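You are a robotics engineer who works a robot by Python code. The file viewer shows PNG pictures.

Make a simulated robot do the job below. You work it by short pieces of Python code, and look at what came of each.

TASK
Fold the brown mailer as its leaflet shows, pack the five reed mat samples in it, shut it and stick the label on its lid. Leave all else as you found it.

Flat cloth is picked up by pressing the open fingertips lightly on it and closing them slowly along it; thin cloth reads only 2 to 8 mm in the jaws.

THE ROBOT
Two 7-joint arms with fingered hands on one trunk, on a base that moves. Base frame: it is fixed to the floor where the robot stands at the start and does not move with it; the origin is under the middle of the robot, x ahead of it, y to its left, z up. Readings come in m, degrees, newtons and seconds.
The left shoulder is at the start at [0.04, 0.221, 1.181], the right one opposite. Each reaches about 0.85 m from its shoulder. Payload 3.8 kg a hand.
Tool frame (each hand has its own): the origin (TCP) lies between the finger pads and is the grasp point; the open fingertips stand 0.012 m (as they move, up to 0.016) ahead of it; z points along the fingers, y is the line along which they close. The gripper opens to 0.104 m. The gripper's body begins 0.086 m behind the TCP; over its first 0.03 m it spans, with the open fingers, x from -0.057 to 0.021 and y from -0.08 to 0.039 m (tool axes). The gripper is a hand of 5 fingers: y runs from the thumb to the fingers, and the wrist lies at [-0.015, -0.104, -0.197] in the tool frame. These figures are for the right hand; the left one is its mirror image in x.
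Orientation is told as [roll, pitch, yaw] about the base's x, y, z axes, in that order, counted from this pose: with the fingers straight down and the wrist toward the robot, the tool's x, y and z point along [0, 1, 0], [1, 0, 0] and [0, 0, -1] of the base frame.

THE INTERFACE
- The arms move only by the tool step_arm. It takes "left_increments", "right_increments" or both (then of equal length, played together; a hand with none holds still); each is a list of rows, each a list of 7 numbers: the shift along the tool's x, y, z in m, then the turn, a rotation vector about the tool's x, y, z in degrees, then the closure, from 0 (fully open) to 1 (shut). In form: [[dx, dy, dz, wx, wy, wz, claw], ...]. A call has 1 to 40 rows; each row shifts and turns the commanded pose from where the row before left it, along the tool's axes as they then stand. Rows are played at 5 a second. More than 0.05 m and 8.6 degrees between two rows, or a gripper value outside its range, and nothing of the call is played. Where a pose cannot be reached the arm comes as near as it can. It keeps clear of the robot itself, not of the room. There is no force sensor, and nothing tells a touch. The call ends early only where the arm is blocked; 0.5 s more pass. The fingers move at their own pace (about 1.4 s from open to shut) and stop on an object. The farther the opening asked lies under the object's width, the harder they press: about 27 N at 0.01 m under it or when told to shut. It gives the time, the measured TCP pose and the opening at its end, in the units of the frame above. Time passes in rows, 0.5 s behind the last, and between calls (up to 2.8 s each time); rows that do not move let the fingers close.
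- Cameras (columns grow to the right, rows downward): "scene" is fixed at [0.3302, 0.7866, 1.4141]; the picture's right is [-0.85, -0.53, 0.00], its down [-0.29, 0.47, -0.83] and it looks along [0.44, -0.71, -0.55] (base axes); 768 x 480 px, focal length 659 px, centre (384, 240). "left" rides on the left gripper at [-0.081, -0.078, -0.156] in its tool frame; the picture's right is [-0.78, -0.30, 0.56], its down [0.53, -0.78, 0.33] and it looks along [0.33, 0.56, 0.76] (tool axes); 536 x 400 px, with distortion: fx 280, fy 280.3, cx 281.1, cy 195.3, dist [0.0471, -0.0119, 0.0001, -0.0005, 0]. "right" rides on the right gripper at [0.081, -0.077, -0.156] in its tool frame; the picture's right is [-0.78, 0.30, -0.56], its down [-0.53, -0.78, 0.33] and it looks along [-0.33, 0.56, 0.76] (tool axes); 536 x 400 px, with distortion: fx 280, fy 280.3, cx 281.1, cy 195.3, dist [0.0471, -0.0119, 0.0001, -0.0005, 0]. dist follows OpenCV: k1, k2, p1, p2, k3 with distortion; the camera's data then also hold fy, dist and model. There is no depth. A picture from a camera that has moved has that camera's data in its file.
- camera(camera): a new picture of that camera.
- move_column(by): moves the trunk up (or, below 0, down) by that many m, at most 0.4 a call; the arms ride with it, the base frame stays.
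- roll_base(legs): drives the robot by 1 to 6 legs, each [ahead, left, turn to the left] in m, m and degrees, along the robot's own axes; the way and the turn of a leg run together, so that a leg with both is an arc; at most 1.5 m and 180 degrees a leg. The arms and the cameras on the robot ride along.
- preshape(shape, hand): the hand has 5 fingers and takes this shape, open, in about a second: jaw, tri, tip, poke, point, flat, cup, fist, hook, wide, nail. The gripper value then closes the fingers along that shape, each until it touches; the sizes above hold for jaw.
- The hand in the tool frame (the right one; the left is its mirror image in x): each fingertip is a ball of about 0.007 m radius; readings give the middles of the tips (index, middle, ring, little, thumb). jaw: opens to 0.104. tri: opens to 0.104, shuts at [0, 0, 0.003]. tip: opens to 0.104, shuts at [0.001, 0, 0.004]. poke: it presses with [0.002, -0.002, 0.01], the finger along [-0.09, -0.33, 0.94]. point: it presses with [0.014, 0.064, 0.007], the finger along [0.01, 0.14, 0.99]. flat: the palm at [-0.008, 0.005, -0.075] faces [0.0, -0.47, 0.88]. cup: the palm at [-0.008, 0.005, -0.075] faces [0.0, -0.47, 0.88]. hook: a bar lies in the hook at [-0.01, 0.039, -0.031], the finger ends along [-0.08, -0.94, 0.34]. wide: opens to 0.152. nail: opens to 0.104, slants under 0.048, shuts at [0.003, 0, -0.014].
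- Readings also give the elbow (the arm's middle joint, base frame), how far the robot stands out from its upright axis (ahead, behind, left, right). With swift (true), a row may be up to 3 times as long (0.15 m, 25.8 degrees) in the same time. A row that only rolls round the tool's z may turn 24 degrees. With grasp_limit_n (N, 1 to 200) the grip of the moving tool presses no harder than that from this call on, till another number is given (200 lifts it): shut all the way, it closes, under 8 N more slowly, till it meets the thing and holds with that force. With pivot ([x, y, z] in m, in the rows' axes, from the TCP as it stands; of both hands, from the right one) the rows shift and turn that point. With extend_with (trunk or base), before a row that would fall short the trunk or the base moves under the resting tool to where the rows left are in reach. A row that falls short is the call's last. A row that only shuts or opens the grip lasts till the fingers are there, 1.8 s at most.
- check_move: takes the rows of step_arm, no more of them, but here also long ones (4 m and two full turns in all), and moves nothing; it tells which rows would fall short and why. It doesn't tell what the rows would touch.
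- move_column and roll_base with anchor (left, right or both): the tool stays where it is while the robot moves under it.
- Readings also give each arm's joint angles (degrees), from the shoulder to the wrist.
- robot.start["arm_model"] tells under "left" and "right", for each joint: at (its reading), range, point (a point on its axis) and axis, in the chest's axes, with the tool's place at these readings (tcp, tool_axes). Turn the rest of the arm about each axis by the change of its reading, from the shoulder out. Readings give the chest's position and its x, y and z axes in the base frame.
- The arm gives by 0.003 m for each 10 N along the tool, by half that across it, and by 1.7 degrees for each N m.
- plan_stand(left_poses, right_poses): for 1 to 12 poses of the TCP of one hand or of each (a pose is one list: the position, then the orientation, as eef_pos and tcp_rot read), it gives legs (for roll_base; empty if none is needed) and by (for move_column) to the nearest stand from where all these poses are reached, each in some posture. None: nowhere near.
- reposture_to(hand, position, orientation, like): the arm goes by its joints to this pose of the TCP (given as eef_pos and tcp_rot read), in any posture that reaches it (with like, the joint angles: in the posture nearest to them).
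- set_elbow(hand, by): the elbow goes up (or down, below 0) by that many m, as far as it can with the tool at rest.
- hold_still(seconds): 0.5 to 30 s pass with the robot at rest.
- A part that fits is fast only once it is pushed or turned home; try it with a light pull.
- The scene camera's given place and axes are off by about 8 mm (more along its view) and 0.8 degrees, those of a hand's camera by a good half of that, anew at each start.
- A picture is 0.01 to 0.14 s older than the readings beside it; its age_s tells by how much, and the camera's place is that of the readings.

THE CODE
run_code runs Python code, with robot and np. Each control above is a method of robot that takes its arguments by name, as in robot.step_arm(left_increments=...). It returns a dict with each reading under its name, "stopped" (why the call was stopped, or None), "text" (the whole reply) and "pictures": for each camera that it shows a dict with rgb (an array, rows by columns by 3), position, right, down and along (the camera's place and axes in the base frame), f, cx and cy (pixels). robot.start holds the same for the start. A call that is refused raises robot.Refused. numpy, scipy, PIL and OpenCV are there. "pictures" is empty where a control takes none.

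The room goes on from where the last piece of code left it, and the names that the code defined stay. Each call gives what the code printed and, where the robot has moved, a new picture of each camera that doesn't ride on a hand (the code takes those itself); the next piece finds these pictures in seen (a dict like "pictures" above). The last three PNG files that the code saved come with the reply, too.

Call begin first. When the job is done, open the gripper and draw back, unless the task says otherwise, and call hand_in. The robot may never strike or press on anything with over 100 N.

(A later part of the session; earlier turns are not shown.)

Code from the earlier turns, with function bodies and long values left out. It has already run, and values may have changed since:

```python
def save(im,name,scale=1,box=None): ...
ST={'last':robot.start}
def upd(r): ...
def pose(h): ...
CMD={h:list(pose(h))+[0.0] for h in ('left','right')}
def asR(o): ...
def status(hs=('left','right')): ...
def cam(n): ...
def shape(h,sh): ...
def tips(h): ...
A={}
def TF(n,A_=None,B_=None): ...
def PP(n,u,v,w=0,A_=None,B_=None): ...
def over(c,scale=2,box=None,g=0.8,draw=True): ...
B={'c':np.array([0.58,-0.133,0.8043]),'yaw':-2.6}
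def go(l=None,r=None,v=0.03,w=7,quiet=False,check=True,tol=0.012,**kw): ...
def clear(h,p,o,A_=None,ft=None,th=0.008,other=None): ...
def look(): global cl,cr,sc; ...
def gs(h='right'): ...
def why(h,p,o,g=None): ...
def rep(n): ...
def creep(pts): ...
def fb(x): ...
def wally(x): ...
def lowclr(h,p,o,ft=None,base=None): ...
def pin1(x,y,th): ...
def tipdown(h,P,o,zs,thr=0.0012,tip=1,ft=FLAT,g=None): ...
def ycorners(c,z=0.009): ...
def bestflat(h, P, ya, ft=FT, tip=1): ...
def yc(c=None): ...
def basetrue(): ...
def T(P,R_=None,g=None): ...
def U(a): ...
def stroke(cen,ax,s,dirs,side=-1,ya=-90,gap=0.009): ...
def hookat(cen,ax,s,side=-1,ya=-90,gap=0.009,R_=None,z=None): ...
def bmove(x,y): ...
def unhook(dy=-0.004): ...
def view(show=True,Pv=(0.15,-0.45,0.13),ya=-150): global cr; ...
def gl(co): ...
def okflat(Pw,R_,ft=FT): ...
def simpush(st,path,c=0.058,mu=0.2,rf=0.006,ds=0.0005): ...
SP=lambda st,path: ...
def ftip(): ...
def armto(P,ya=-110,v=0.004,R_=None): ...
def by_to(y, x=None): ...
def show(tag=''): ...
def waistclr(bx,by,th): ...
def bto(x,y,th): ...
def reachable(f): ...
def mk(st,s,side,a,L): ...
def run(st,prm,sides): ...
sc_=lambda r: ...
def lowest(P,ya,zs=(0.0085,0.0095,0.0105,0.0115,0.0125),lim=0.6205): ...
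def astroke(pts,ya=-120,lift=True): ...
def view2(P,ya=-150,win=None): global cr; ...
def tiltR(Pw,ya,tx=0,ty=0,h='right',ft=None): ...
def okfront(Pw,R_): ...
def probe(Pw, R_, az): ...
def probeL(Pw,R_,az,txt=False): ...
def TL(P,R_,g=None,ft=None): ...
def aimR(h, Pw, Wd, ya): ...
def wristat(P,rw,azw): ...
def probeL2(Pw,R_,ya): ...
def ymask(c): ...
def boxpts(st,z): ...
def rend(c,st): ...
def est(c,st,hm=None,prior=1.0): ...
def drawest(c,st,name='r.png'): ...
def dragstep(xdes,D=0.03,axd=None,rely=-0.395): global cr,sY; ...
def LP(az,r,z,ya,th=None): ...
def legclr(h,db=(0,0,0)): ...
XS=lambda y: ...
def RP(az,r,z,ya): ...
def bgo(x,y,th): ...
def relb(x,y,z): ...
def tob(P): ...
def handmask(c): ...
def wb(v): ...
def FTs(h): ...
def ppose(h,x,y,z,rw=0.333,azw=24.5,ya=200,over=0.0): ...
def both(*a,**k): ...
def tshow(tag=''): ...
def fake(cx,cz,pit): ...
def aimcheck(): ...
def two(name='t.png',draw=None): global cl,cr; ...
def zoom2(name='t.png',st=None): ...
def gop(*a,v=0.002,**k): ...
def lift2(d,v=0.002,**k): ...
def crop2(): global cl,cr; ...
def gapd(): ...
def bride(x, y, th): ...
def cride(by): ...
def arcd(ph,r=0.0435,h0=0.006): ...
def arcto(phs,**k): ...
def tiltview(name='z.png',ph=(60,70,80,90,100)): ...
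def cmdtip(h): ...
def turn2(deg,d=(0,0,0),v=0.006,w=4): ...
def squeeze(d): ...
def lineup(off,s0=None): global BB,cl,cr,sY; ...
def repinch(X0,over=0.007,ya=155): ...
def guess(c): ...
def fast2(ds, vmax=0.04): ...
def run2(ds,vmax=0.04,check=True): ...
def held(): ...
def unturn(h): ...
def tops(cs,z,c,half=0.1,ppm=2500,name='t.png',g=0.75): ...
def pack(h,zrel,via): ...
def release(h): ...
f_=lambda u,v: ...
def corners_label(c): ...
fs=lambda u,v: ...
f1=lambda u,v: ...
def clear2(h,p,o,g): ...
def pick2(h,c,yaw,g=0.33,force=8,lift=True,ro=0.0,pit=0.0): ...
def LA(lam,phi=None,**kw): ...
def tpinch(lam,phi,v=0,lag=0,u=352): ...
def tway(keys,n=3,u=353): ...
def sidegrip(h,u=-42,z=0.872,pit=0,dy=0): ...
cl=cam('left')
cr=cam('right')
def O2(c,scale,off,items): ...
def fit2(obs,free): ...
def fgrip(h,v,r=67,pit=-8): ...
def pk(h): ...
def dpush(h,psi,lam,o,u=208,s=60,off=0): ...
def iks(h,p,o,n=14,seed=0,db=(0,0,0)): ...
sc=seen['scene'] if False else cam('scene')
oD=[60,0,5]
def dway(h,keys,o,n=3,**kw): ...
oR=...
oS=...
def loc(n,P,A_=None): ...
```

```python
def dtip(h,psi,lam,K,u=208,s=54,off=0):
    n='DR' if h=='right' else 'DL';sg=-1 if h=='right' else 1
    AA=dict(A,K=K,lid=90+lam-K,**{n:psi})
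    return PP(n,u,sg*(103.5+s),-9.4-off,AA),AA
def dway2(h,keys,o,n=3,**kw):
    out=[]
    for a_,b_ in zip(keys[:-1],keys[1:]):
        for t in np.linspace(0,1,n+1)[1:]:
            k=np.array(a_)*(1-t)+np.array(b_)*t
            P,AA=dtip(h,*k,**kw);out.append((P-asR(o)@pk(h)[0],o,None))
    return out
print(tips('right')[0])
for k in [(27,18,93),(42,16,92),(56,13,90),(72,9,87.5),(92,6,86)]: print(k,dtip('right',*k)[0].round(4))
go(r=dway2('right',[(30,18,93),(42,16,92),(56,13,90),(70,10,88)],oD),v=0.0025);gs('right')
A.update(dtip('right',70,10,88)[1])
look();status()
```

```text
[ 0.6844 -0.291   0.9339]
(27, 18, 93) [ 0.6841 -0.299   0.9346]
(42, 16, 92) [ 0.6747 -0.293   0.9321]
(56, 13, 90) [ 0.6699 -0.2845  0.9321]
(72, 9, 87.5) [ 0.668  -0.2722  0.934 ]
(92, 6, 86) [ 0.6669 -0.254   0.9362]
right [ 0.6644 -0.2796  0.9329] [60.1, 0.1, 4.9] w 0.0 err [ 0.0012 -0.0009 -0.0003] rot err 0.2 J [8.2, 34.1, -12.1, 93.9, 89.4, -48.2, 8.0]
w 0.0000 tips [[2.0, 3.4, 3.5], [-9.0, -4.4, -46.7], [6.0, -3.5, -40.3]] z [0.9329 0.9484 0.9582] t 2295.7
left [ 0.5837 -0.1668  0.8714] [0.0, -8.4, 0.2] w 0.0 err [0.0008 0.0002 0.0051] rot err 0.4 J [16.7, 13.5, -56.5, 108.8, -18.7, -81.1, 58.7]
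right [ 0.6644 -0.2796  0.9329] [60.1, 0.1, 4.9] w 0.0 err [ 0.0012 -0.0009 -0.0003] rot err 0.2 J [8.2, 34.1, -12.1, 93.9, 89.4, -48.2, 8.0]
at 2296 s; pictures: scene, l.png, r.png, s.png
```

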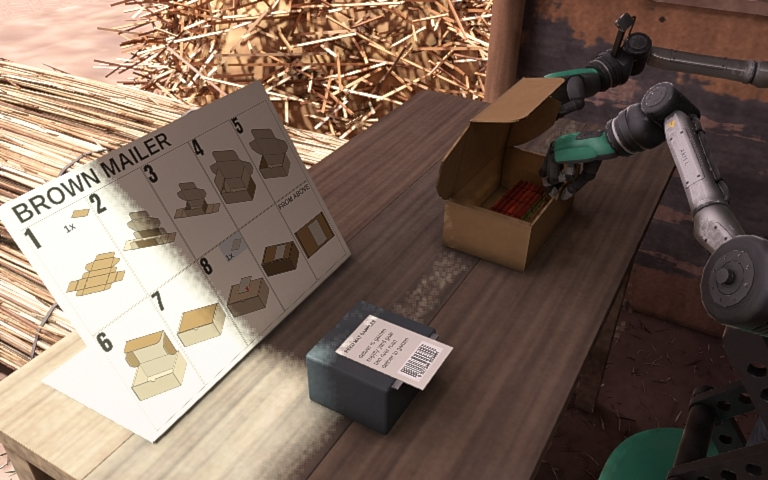

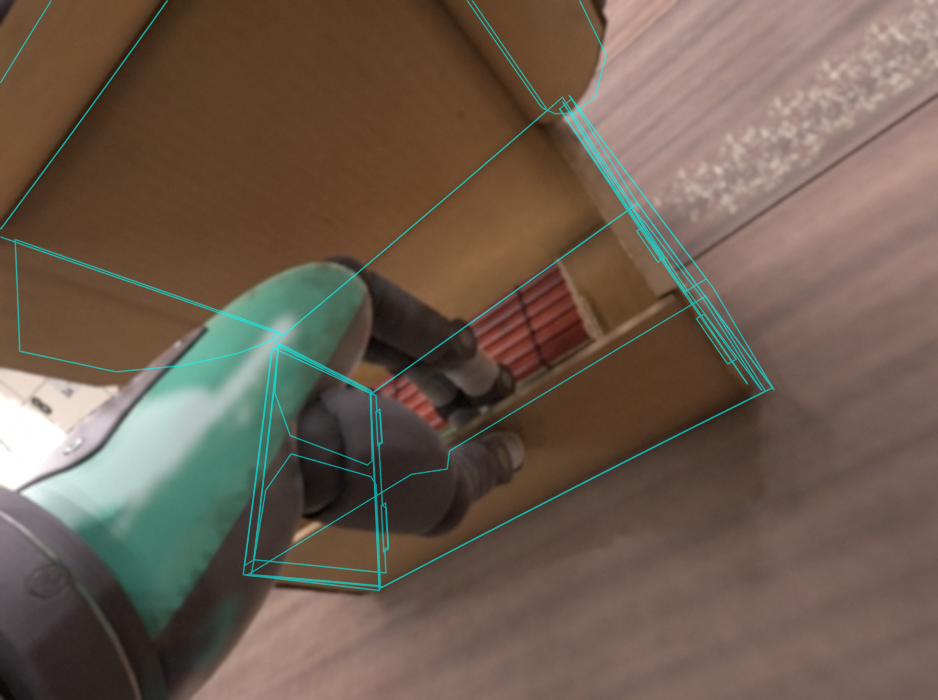

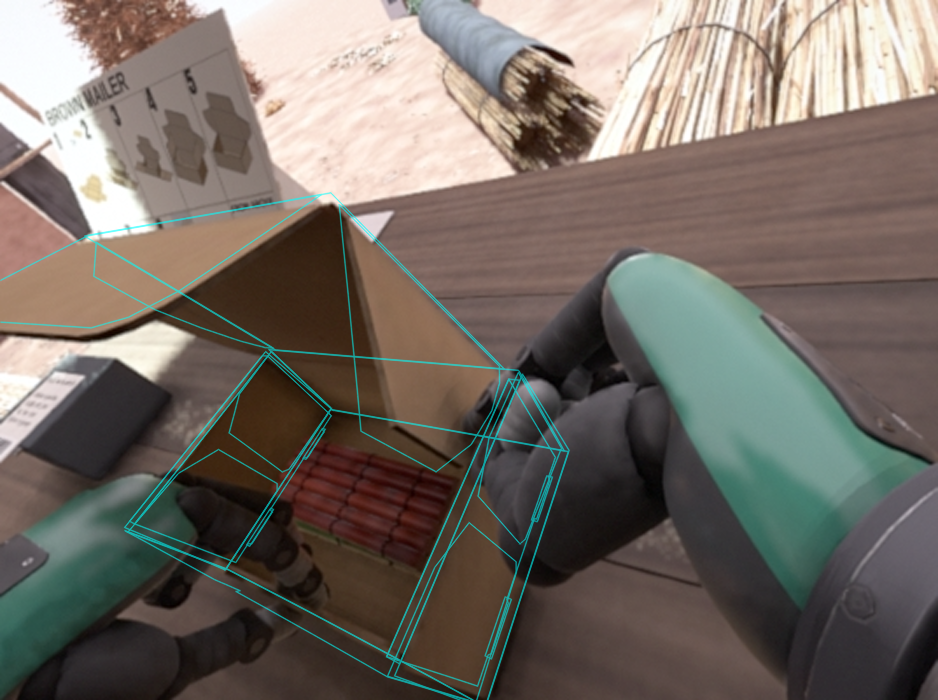

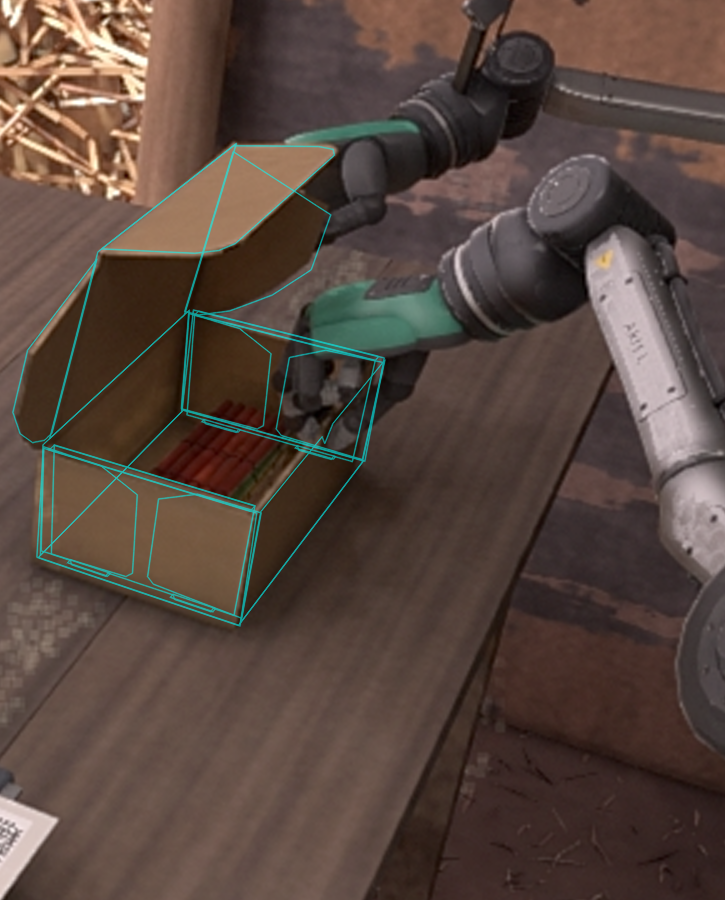

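```python
B['c'][:2]=[0.654,-0.137];B['yaw']=-0.4
print(tips('right')[0],dtip('right',60,11,92)[0])
go(r=dway2('right',[(62,11,91),(76,9,89),(90,7,87)],oD),v=0.0025);gs('right')
A.update(dtip('right',90,7,87)[1])
look();status()
```

```text
[ 0.6674 -0.2753  0.9329] [ 0.6684 -0.2757  0.9333]
right [ 0.6638 -0.2553  0.9351] [60.1, 0.0, 4.9] w 0.0 err [ 0.0006 -0.0004 -0.0001] rot err 0.1 J [8.8, 32.9, -14.4, 95.6, 85.9, -46.3, 11.4]
w 0.0000 tips [[2.0, 3.4, 3.5], [-9.0, -4.4, -46.7], [6.0, -3.5, -40.3]] z [0.9351 0.9506 0.9604] t 2298.6
left [ 0.5832 -0.1671  0.8711] [0.0, -8.4, 0.1] w 0.0015 err [ 0.0003 -0.0001  0.0048] rot err 0.4 J [16.7, 13.5, -56.6, 108.8, -18.7, -81.1, 58.7]
right [ 0.6638 -0.2553  0.9351] [60.1, 0.0, 4.9] w 0.0 err [ 0.0006 -0.0004 -0.0001] rot err 0.1 J [8.8, 32.9, -14.4, 95.6, 85.9, -46.3, 11.4]
at 2299 s; pictures: scene, l.png, r.png, s.png
```

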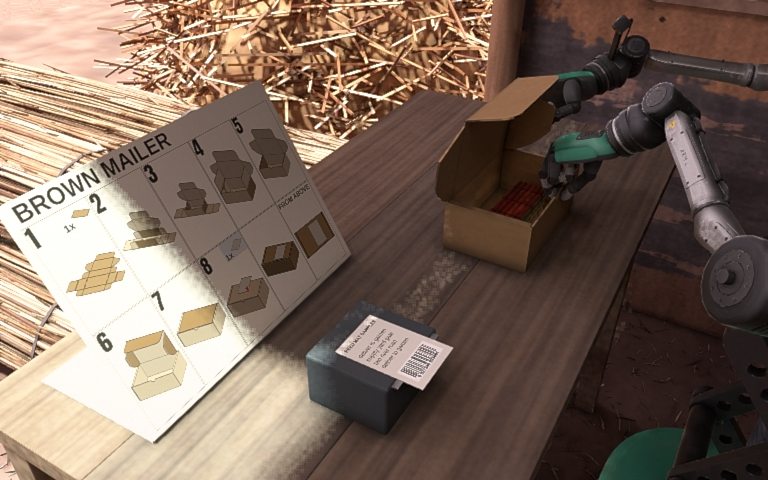

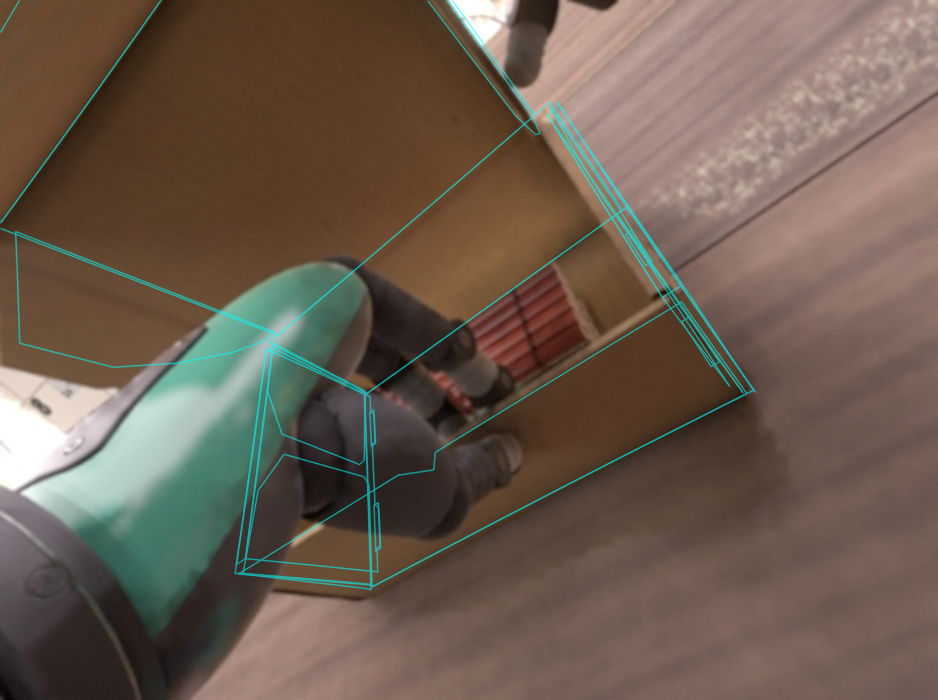

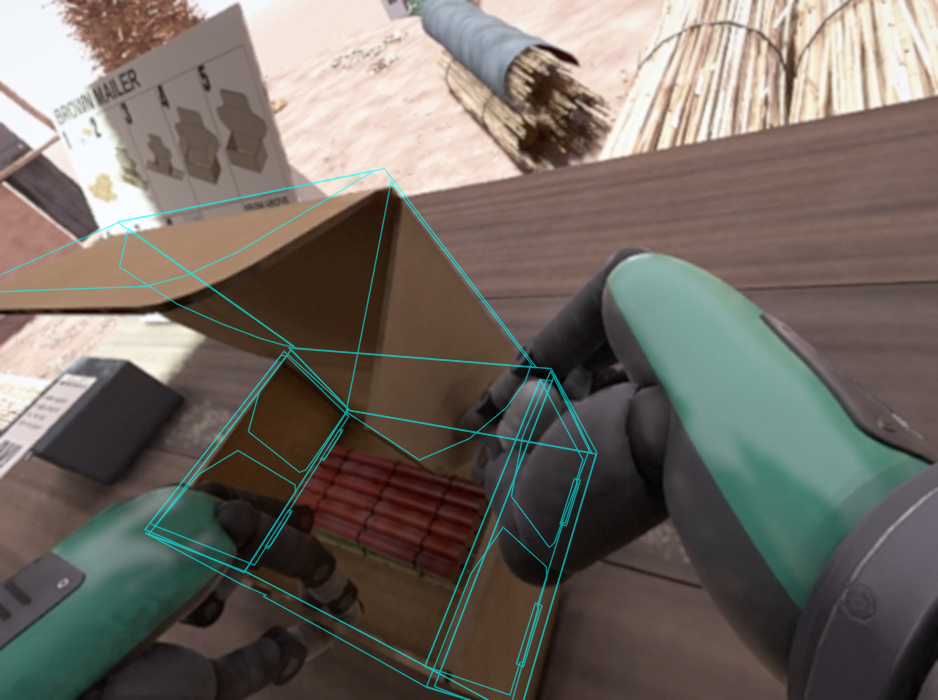

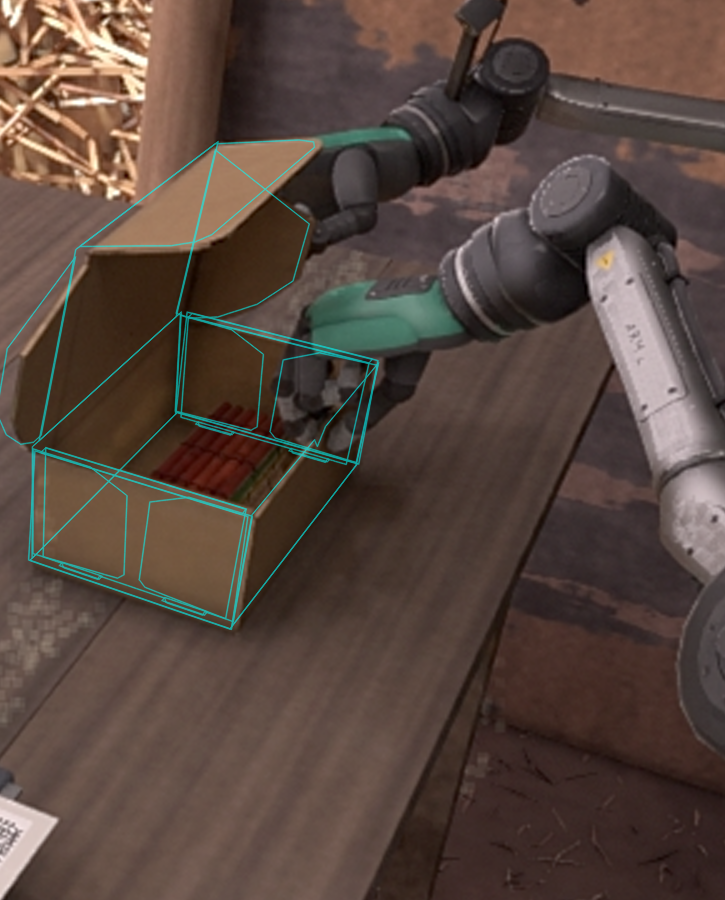

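```python
p=CMD['right'][0]
go(r=[(p+[0,0.006,0],None,None)],v=0.002)
upd(robot.hold_still(seconds=8));cr0=cam('right');cl0=cam('left');sc0=cam('scene')
go(r=[(p+[0.004,-0.03,0],None,None)],v=0.004)
go(r=[(p+[-0.03,-0.08,0.02],None,None)],v=0.015)
A.update(dtip('right',70,7,87)[1])
look()
save(np.hstack([over(cl0,4,(200,0,400,200),g=0.6,draw=False),over(cl,4,(200,0,400,200),g=0.6,draw=False)]),'l.png')
save(over(cr,3.5,(0,90,350,400),g=0.55,draw=False),'r.png');save(over(sc,5,(425,55,595,280),g=0.55,draw=False),'s.png')
```

```text
right [ 0.6645 -0.2495  0.935 ] [60.1, 0.0, 4.9] w 0.0 err [ 0.0013 -0.0006 -0.0002] rot err 0.1 J [9.1, 32.5, -15.0, 95.8, 85.0, -46.0, 12.2]
right [ 0.6684 -0.2838  0.9348] [60.0, 0.0, 4.9] w 0.0 err [ 0.0012  0.0011 -0.0004] rot err 0.1 J [9.0, 34.1, -11.7, 92.9, 90.0, -49.0, 7.4]
right [ 0.6349 -0.3345  0.956 ] [60.0, 0.0, 4.9] w 0.0 err [0.0017 0.0004 0.0008] rot err 0.1 J [0.1, 40.1, -2.5, 99.3, 96.4, -52.2, 5.9]
at 2312 s; pictures: scene, l.png, r.png, s.png
```

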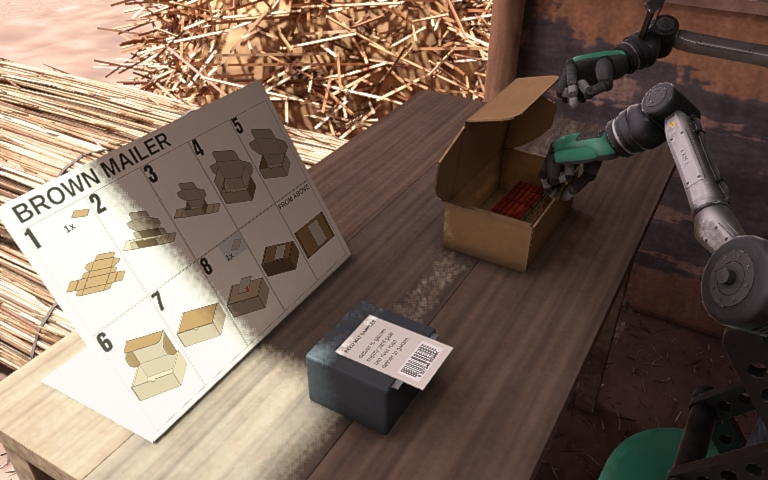

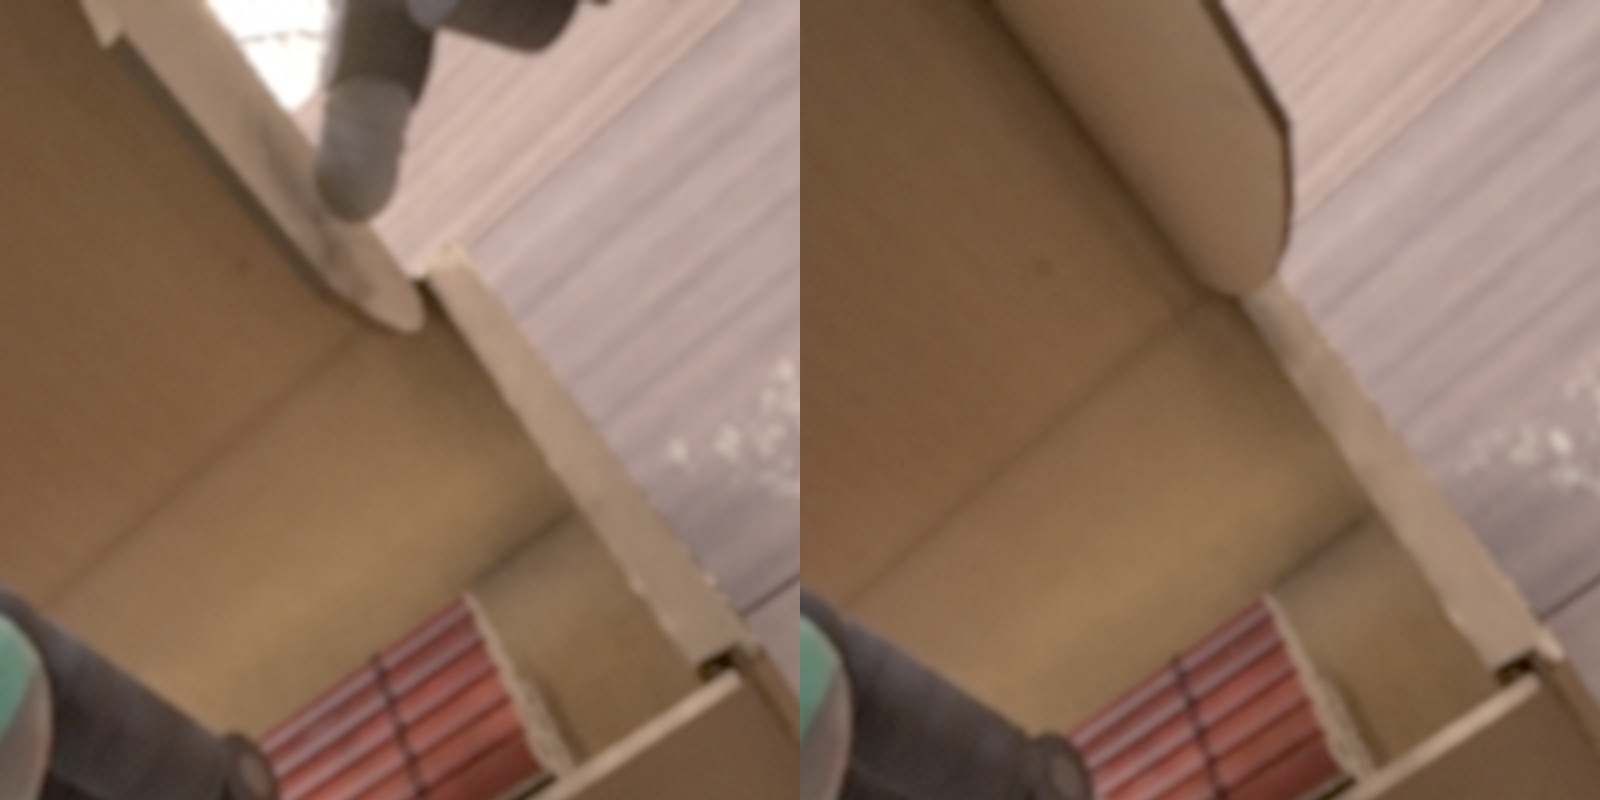

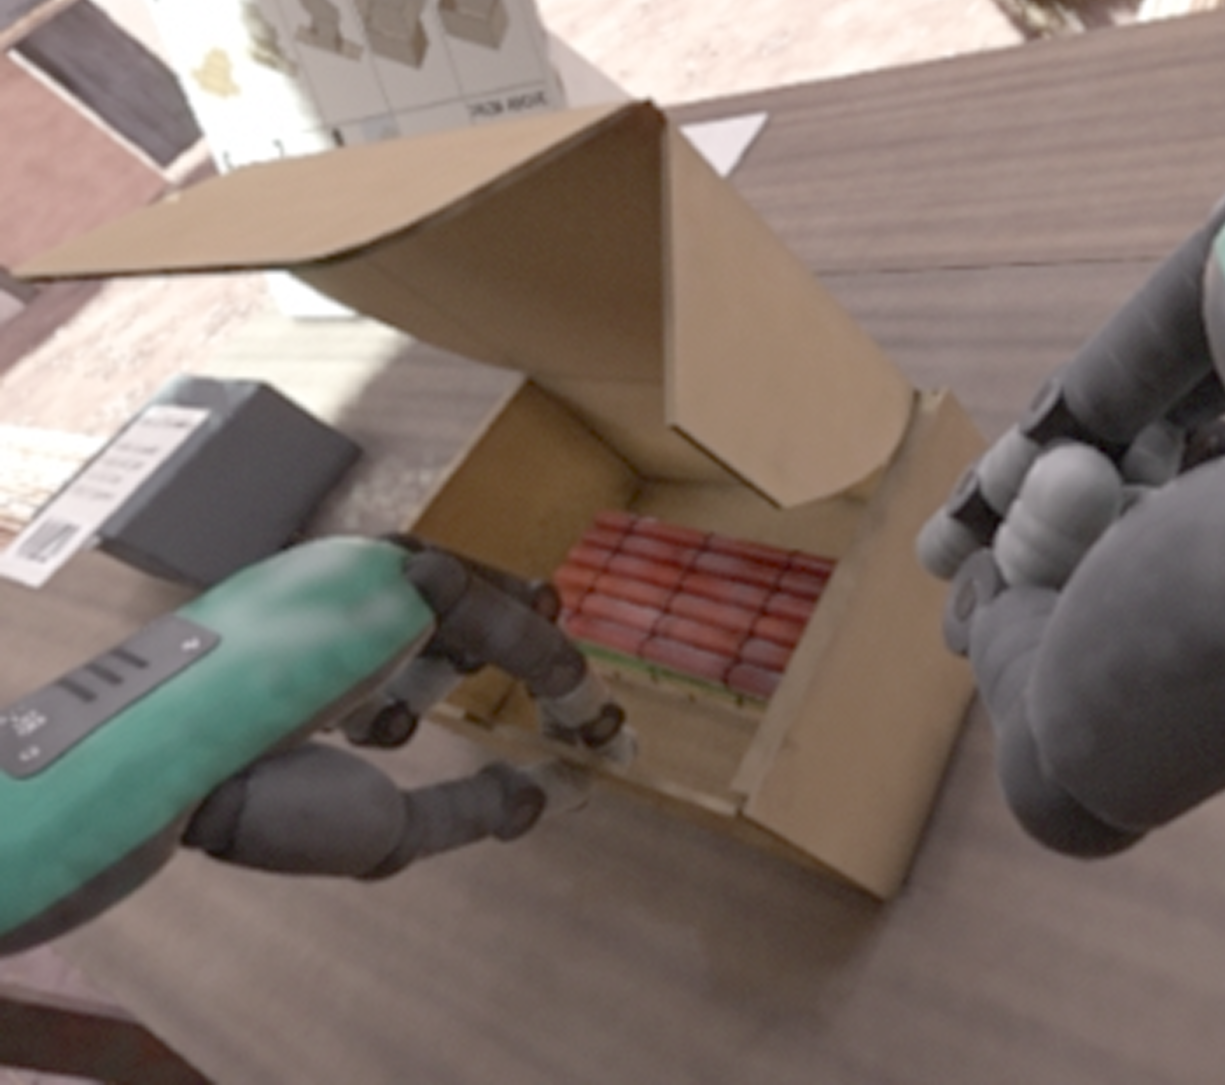

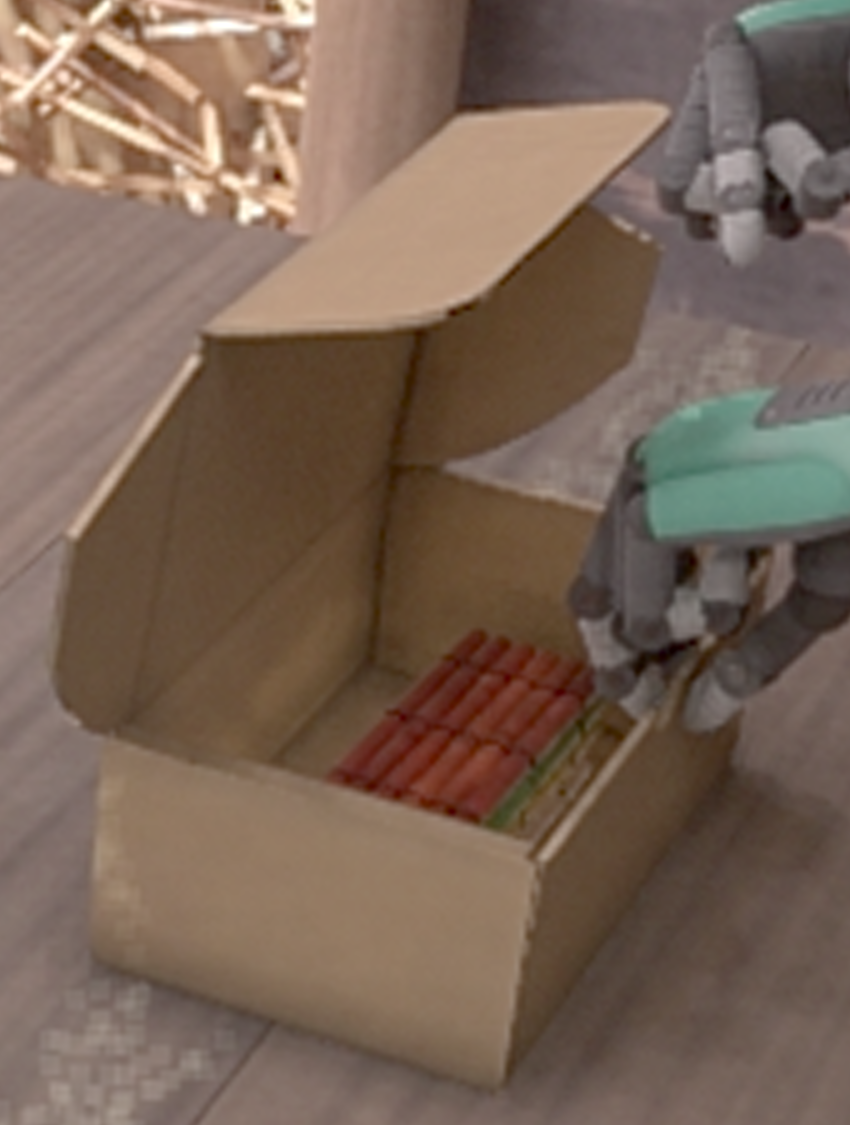

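```python
oR=O2(cr,3.5,(0,90),[('lid',288.5,-105,-1,650,102),('DR',255,-179,-1,672,425),('DR',212,-179,-1,785,507),('tuck',364,82,-1,18,275),('base',70,107,0,643,480),('SR',-71,-117,-2,886,900),('SR',-71,-200,-2,745,815),('SR',71,-200,-2,947,392)])
oS=O2(sc,5,(425,55),[('lid',288.5,105,-1,203,333),('lid',288.5,-100,-2,455,117),('DL',255,179,-1,70,535),('tuck',364,-82,-1,668,113),('DR',255,-179,-1,660,248),('DR',212,-179,-1,632,360),('SL',71,117,-2,92,955),('SL',-71,117,-2,503,1090),('SL',-71,200,-2,535,862),('SL',71,200,-2,105,738)])
oL=O2(cl,4,(200,0),[('DR',212,-179,-1,488,122),('SR',-71,-200,-2,755,650),('F',-153,-114,-1,738,680)])
fit2(oR+oS+oL,['x','y','yaw','K','F','lid','tuck','DR'])
sv=dict(A);fit2(O2(cl0,4,(200,0),[('DR',255,-179,-1,108,45),('DR',212,-179,-1,325,290)]),['DR','lid']);A.update(sv)
```

```text
{'x': 65.26, 'y': -13.55, 'yaw': 1.37, 'K': 89.64, 'F': 90.21, 'lid': 7.97, 'tuck': 68.78, 'DR': 69.73} lam 7.6 res [6.5 2.3 2.  1.9 3.  0.8 2.4 3.2 0.8 0.3 0.4 1.4 0.7 0.8 1.  0.3 0.5 0.9 7.1 5.9 1.6]
{'DR': 96.54, 'lid': 5.29} lam 4.9 res [1.1 1.6]
at 2312 s; pictures: none, as the robot has not moved
```

```python
go(l=[(CMD['left'][0]+[0,0,0.005],None,None)],quiet=True);go(l=[(None,None,0.7)],quiet=True)
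go(l=[(CMD['left'][0]+[-0.008,0,0.05],None,None)],v=0.012,quiet=True)
go(l=[([0.55,-0.10,0.93],None,None),([0.57,0.06,0.96],[-5,0,-5],None),([0.64,0.11,0.98],[-25,0,-5],None),([0.68,0.11,0.98],[-60,0,-5],None)])
shape('left','poke');print(ST['last']['left_fingertips'],ST['last']['left_elbow'])
go(r=[([0.58,-0.34,0.97],[25,0,2],None),([0.55,-0.30,0.96],[0,-8,0],None)])
shape('right','tri');go(r=[(None,None,0.65)],quiet=True)
p,o=fgrip('right',30)
print(clear('right',p,o,th=0.03,other=pose('left')),clear('right',p+[-0.015,0,0.05],o,th=0.03,other=pose('left')))
go(r=[([0.55,-0.2,0.94],None,None),(p+[-0.015,0,0.05],o,None)])
print(ST['last']['right_elbow'])
look()
```

```text
left [0.6791 0.1101 0.9814] [-60.0, 0.0, -5.1] w 0.0324 err [-0.0009  0.0001  0.0014] rot err 0.1 J [12.1, 37.7, 1.0, 86.2, 96.5, -63.9, 2.7]
[[-0.0027, 0.0027, 0.0036], [0.0097, -0.0046, -0.0424], [0.0249, -0.0069, -0.0518], [0.0392, -0.0089, -0.0578], [-0.0102, -0.0016, -0.0397]] [0.2609, 0.2591, 1.0448]
right [ 0.5506 -0.2973  0.96  ] [0.0, -8.2, 0.2] w 0.0 err [0.0006 0.0027 0.    ] rot err 0.3 J [2.5, 47.6, -29.8, 141.6, 6.1, -80.3, 52.8]
ring2/F:12 ring3/F:12 thumb3/F:16 middle3/F:17 index3/F:17 little2/F:25 little3/F:25 index3/F:28 middle3/F:28
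right [ 0.5689 -0.1067  0.9224] [0.0, -8.3, 1.4] w 0.0356 err [0.003  0.0005 0.0011] rot err 0.3 J [18.6, 13.0, -56.8, 117.0, -16.5, -89.6, 55.0]
[0.2944, -0.4023, 0.9956]
at 2329 s; pictures: scene, l.png, r.png, s.png
```

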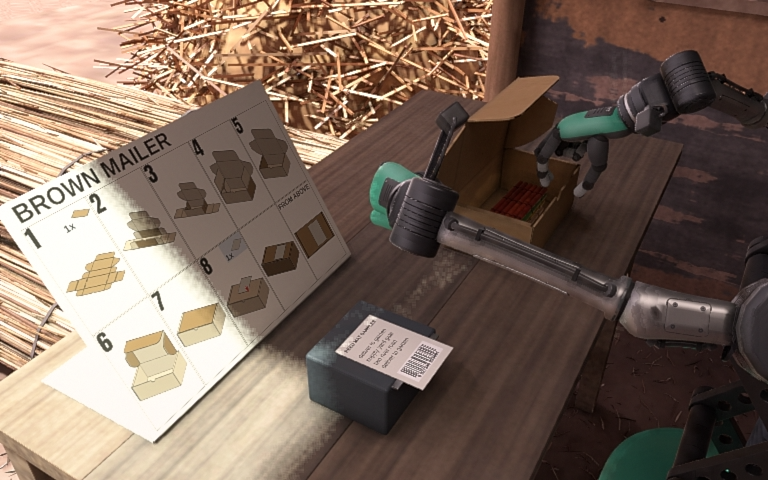

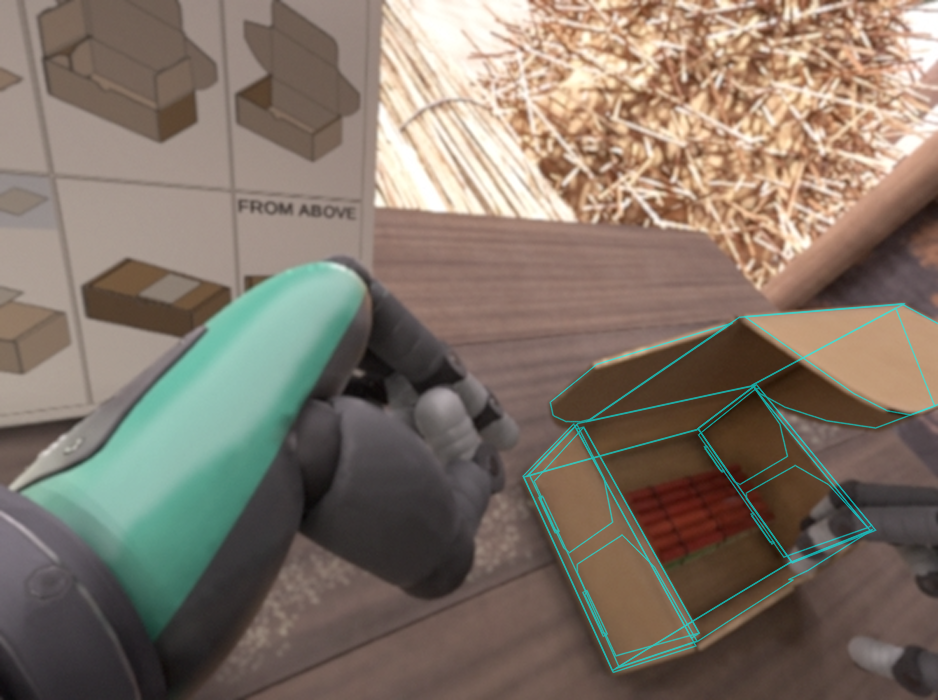

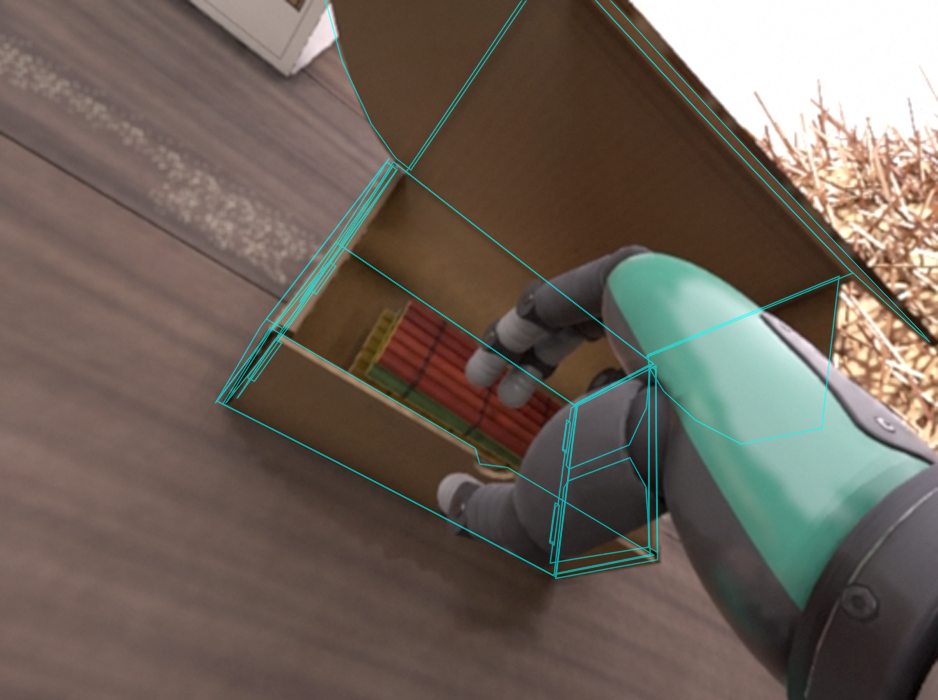

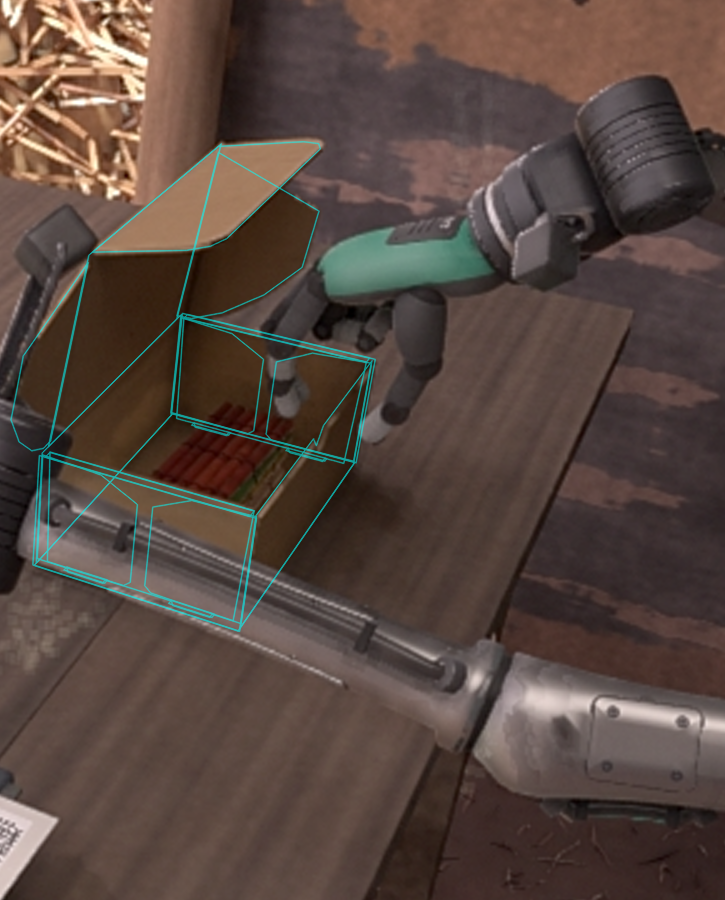

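```python
A['F']=88
p,o=fgrip('right',30)
go(r=[(p+[-0.006,0,0.035],o,None),(p+[0.001,0,0.002],o,0.75)],v=0.012,quiet=True)
go(r=[(None,None,1.0)],grasp_limit_n=22);gs('right')
go(r=[(CMD['right'][0]+[0,0,-0.007],None,None)],v=0.004);gs('right')
oL_=[-60,0,-5+1.4]
P,AA=dtip('left',0,7.6,89.6,s=60,off=9);p=P-asR(oL_)@pk('left')[0]
print(clear('left',p,oL_,AA,th=0.03),p)
go(l=[(p+[0,0.06,0.03],oL_,None),(p,oL_,None)],v=0.02)
look()
```

```text
right [ 0.5805 -0.1065  0.8729] [0.1, -8.2, 1.6] w 0.0 err [ 0.0012  0.0008 -0.0004] rot err 0.3 J [17.0, 13.7, -57.0, 109.7, -17.8, -81.2, 57.8]
w 0.0000 tips [[7.8, 5.0, 3.7], [-8.9, 5.0, 3.8], [0.4, -7.6, 2.1]] z [0.87   0.8698 0.8697] t 2332.7
right [ 0.5799 -0.1067  0.8726] [0.1, -8.6, 1.4] w 0.0 err [0.0006 0.0006 0.0063] rot err 0.6 J [16.9, 13.7, -57.0, 109.3, -18.1, -80.6, 58.0]
w 0.0000 tips [[7.9, 4.8, 2.5], [-9.9, 3.8, 4.0], [0.4, -7.6, 2.1]] z [0.8709 0.8692 0.8694] t 2333.5
thumb2/DL:3 thumb3/DL:3 index3/DL:6 middle2/DL:21 middle3/DL:21 index2/DL:23 ring2/DL:29 [0.7259 0.0347 0.9442]
left [0.7262 0.0363 0.9448] [-60.1, 0.0, -3.6] w 0.0 err [0.0003 0.0016 0.0006] rot err 0.1 J [20.3, 28.6, -8.7, 78.7, 88.2, -56.4, 3.3]
at 2336 s; pictures: scene, l.png, r.png, s.png
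```

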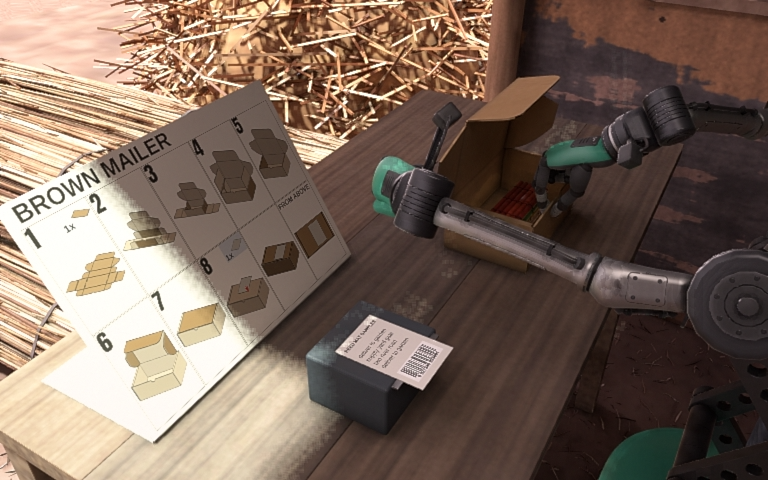

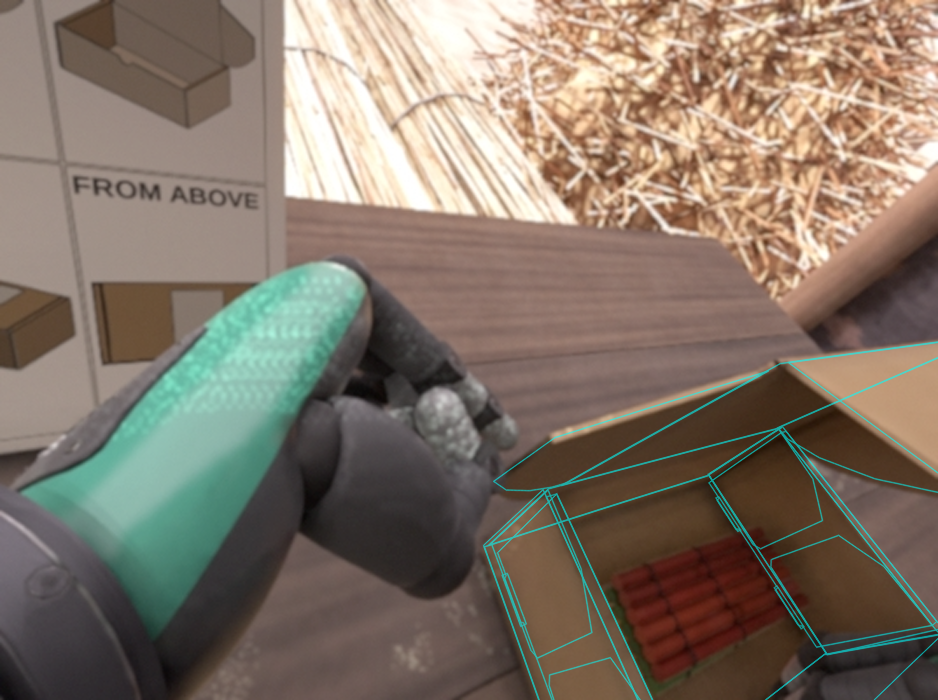

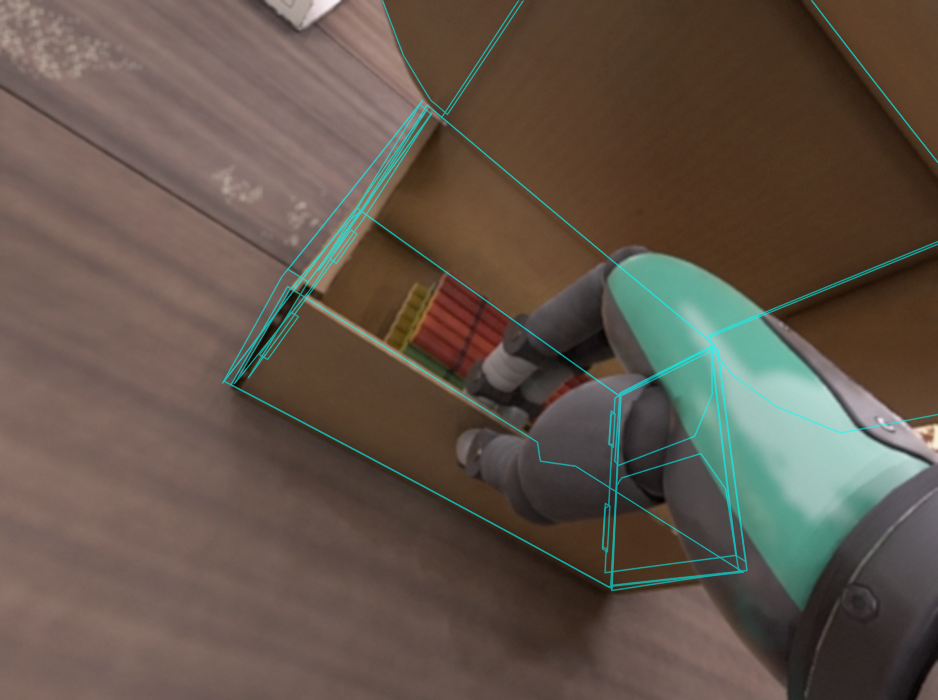

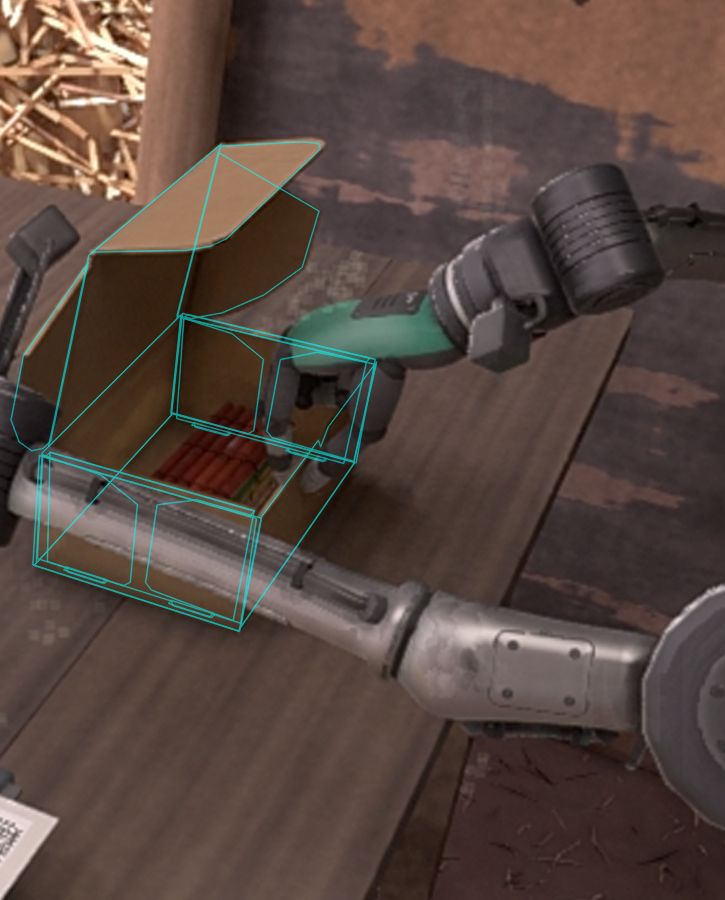

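```python
go(l=dway2('left',[(0,7.6,89.6),(12,14,92),(27,18,93)],oL_,s=58)+dway2('left',[(27,18,93),(42,16,92),(60,13,91)],oL_,s=56),v=0.0025);gs('left')
A.update(dtip('left',60,13,91)[1])
look();status()
```

```text
left [0.6579 0.0107 0.9325] [-60.1, 0.1, -3.6] w 0.0 err [-0.0006  0.0015  0.0015] rot err 0.1 J [5.2, 31.4, -7.2, 95.4, 86.6, -50.6, 7.9]
w 0.0000 tips [[-2.2, 2.8, 4.6], [8.8, -3.6, -47.9], [-6.4, -2.7, -40.4]] z [0.9321 0.9488 0.9582] t 2343.5
left [0.6579 0.0107 0.9325] [-60.1, 0.1, -3.6] w 0.0 err [-0.0006  0.0015  0.0015] rot err 0.1 J [5.2, 31.4, -7.2, 95.4, 86.6, -50.6, 7.9]
right [ 0.5801 -0.1067  0.8723] [0.2, -8.6, 1.5] w 0.0 err [0.0008 0.0006 0.006 ] rot err 0.7 J [16.8, 13.8, -57.0, 109.3, -18.1, -80.4, 58.1]
at 2344 s; pictures: scene, l.png, r.png, s.png
```

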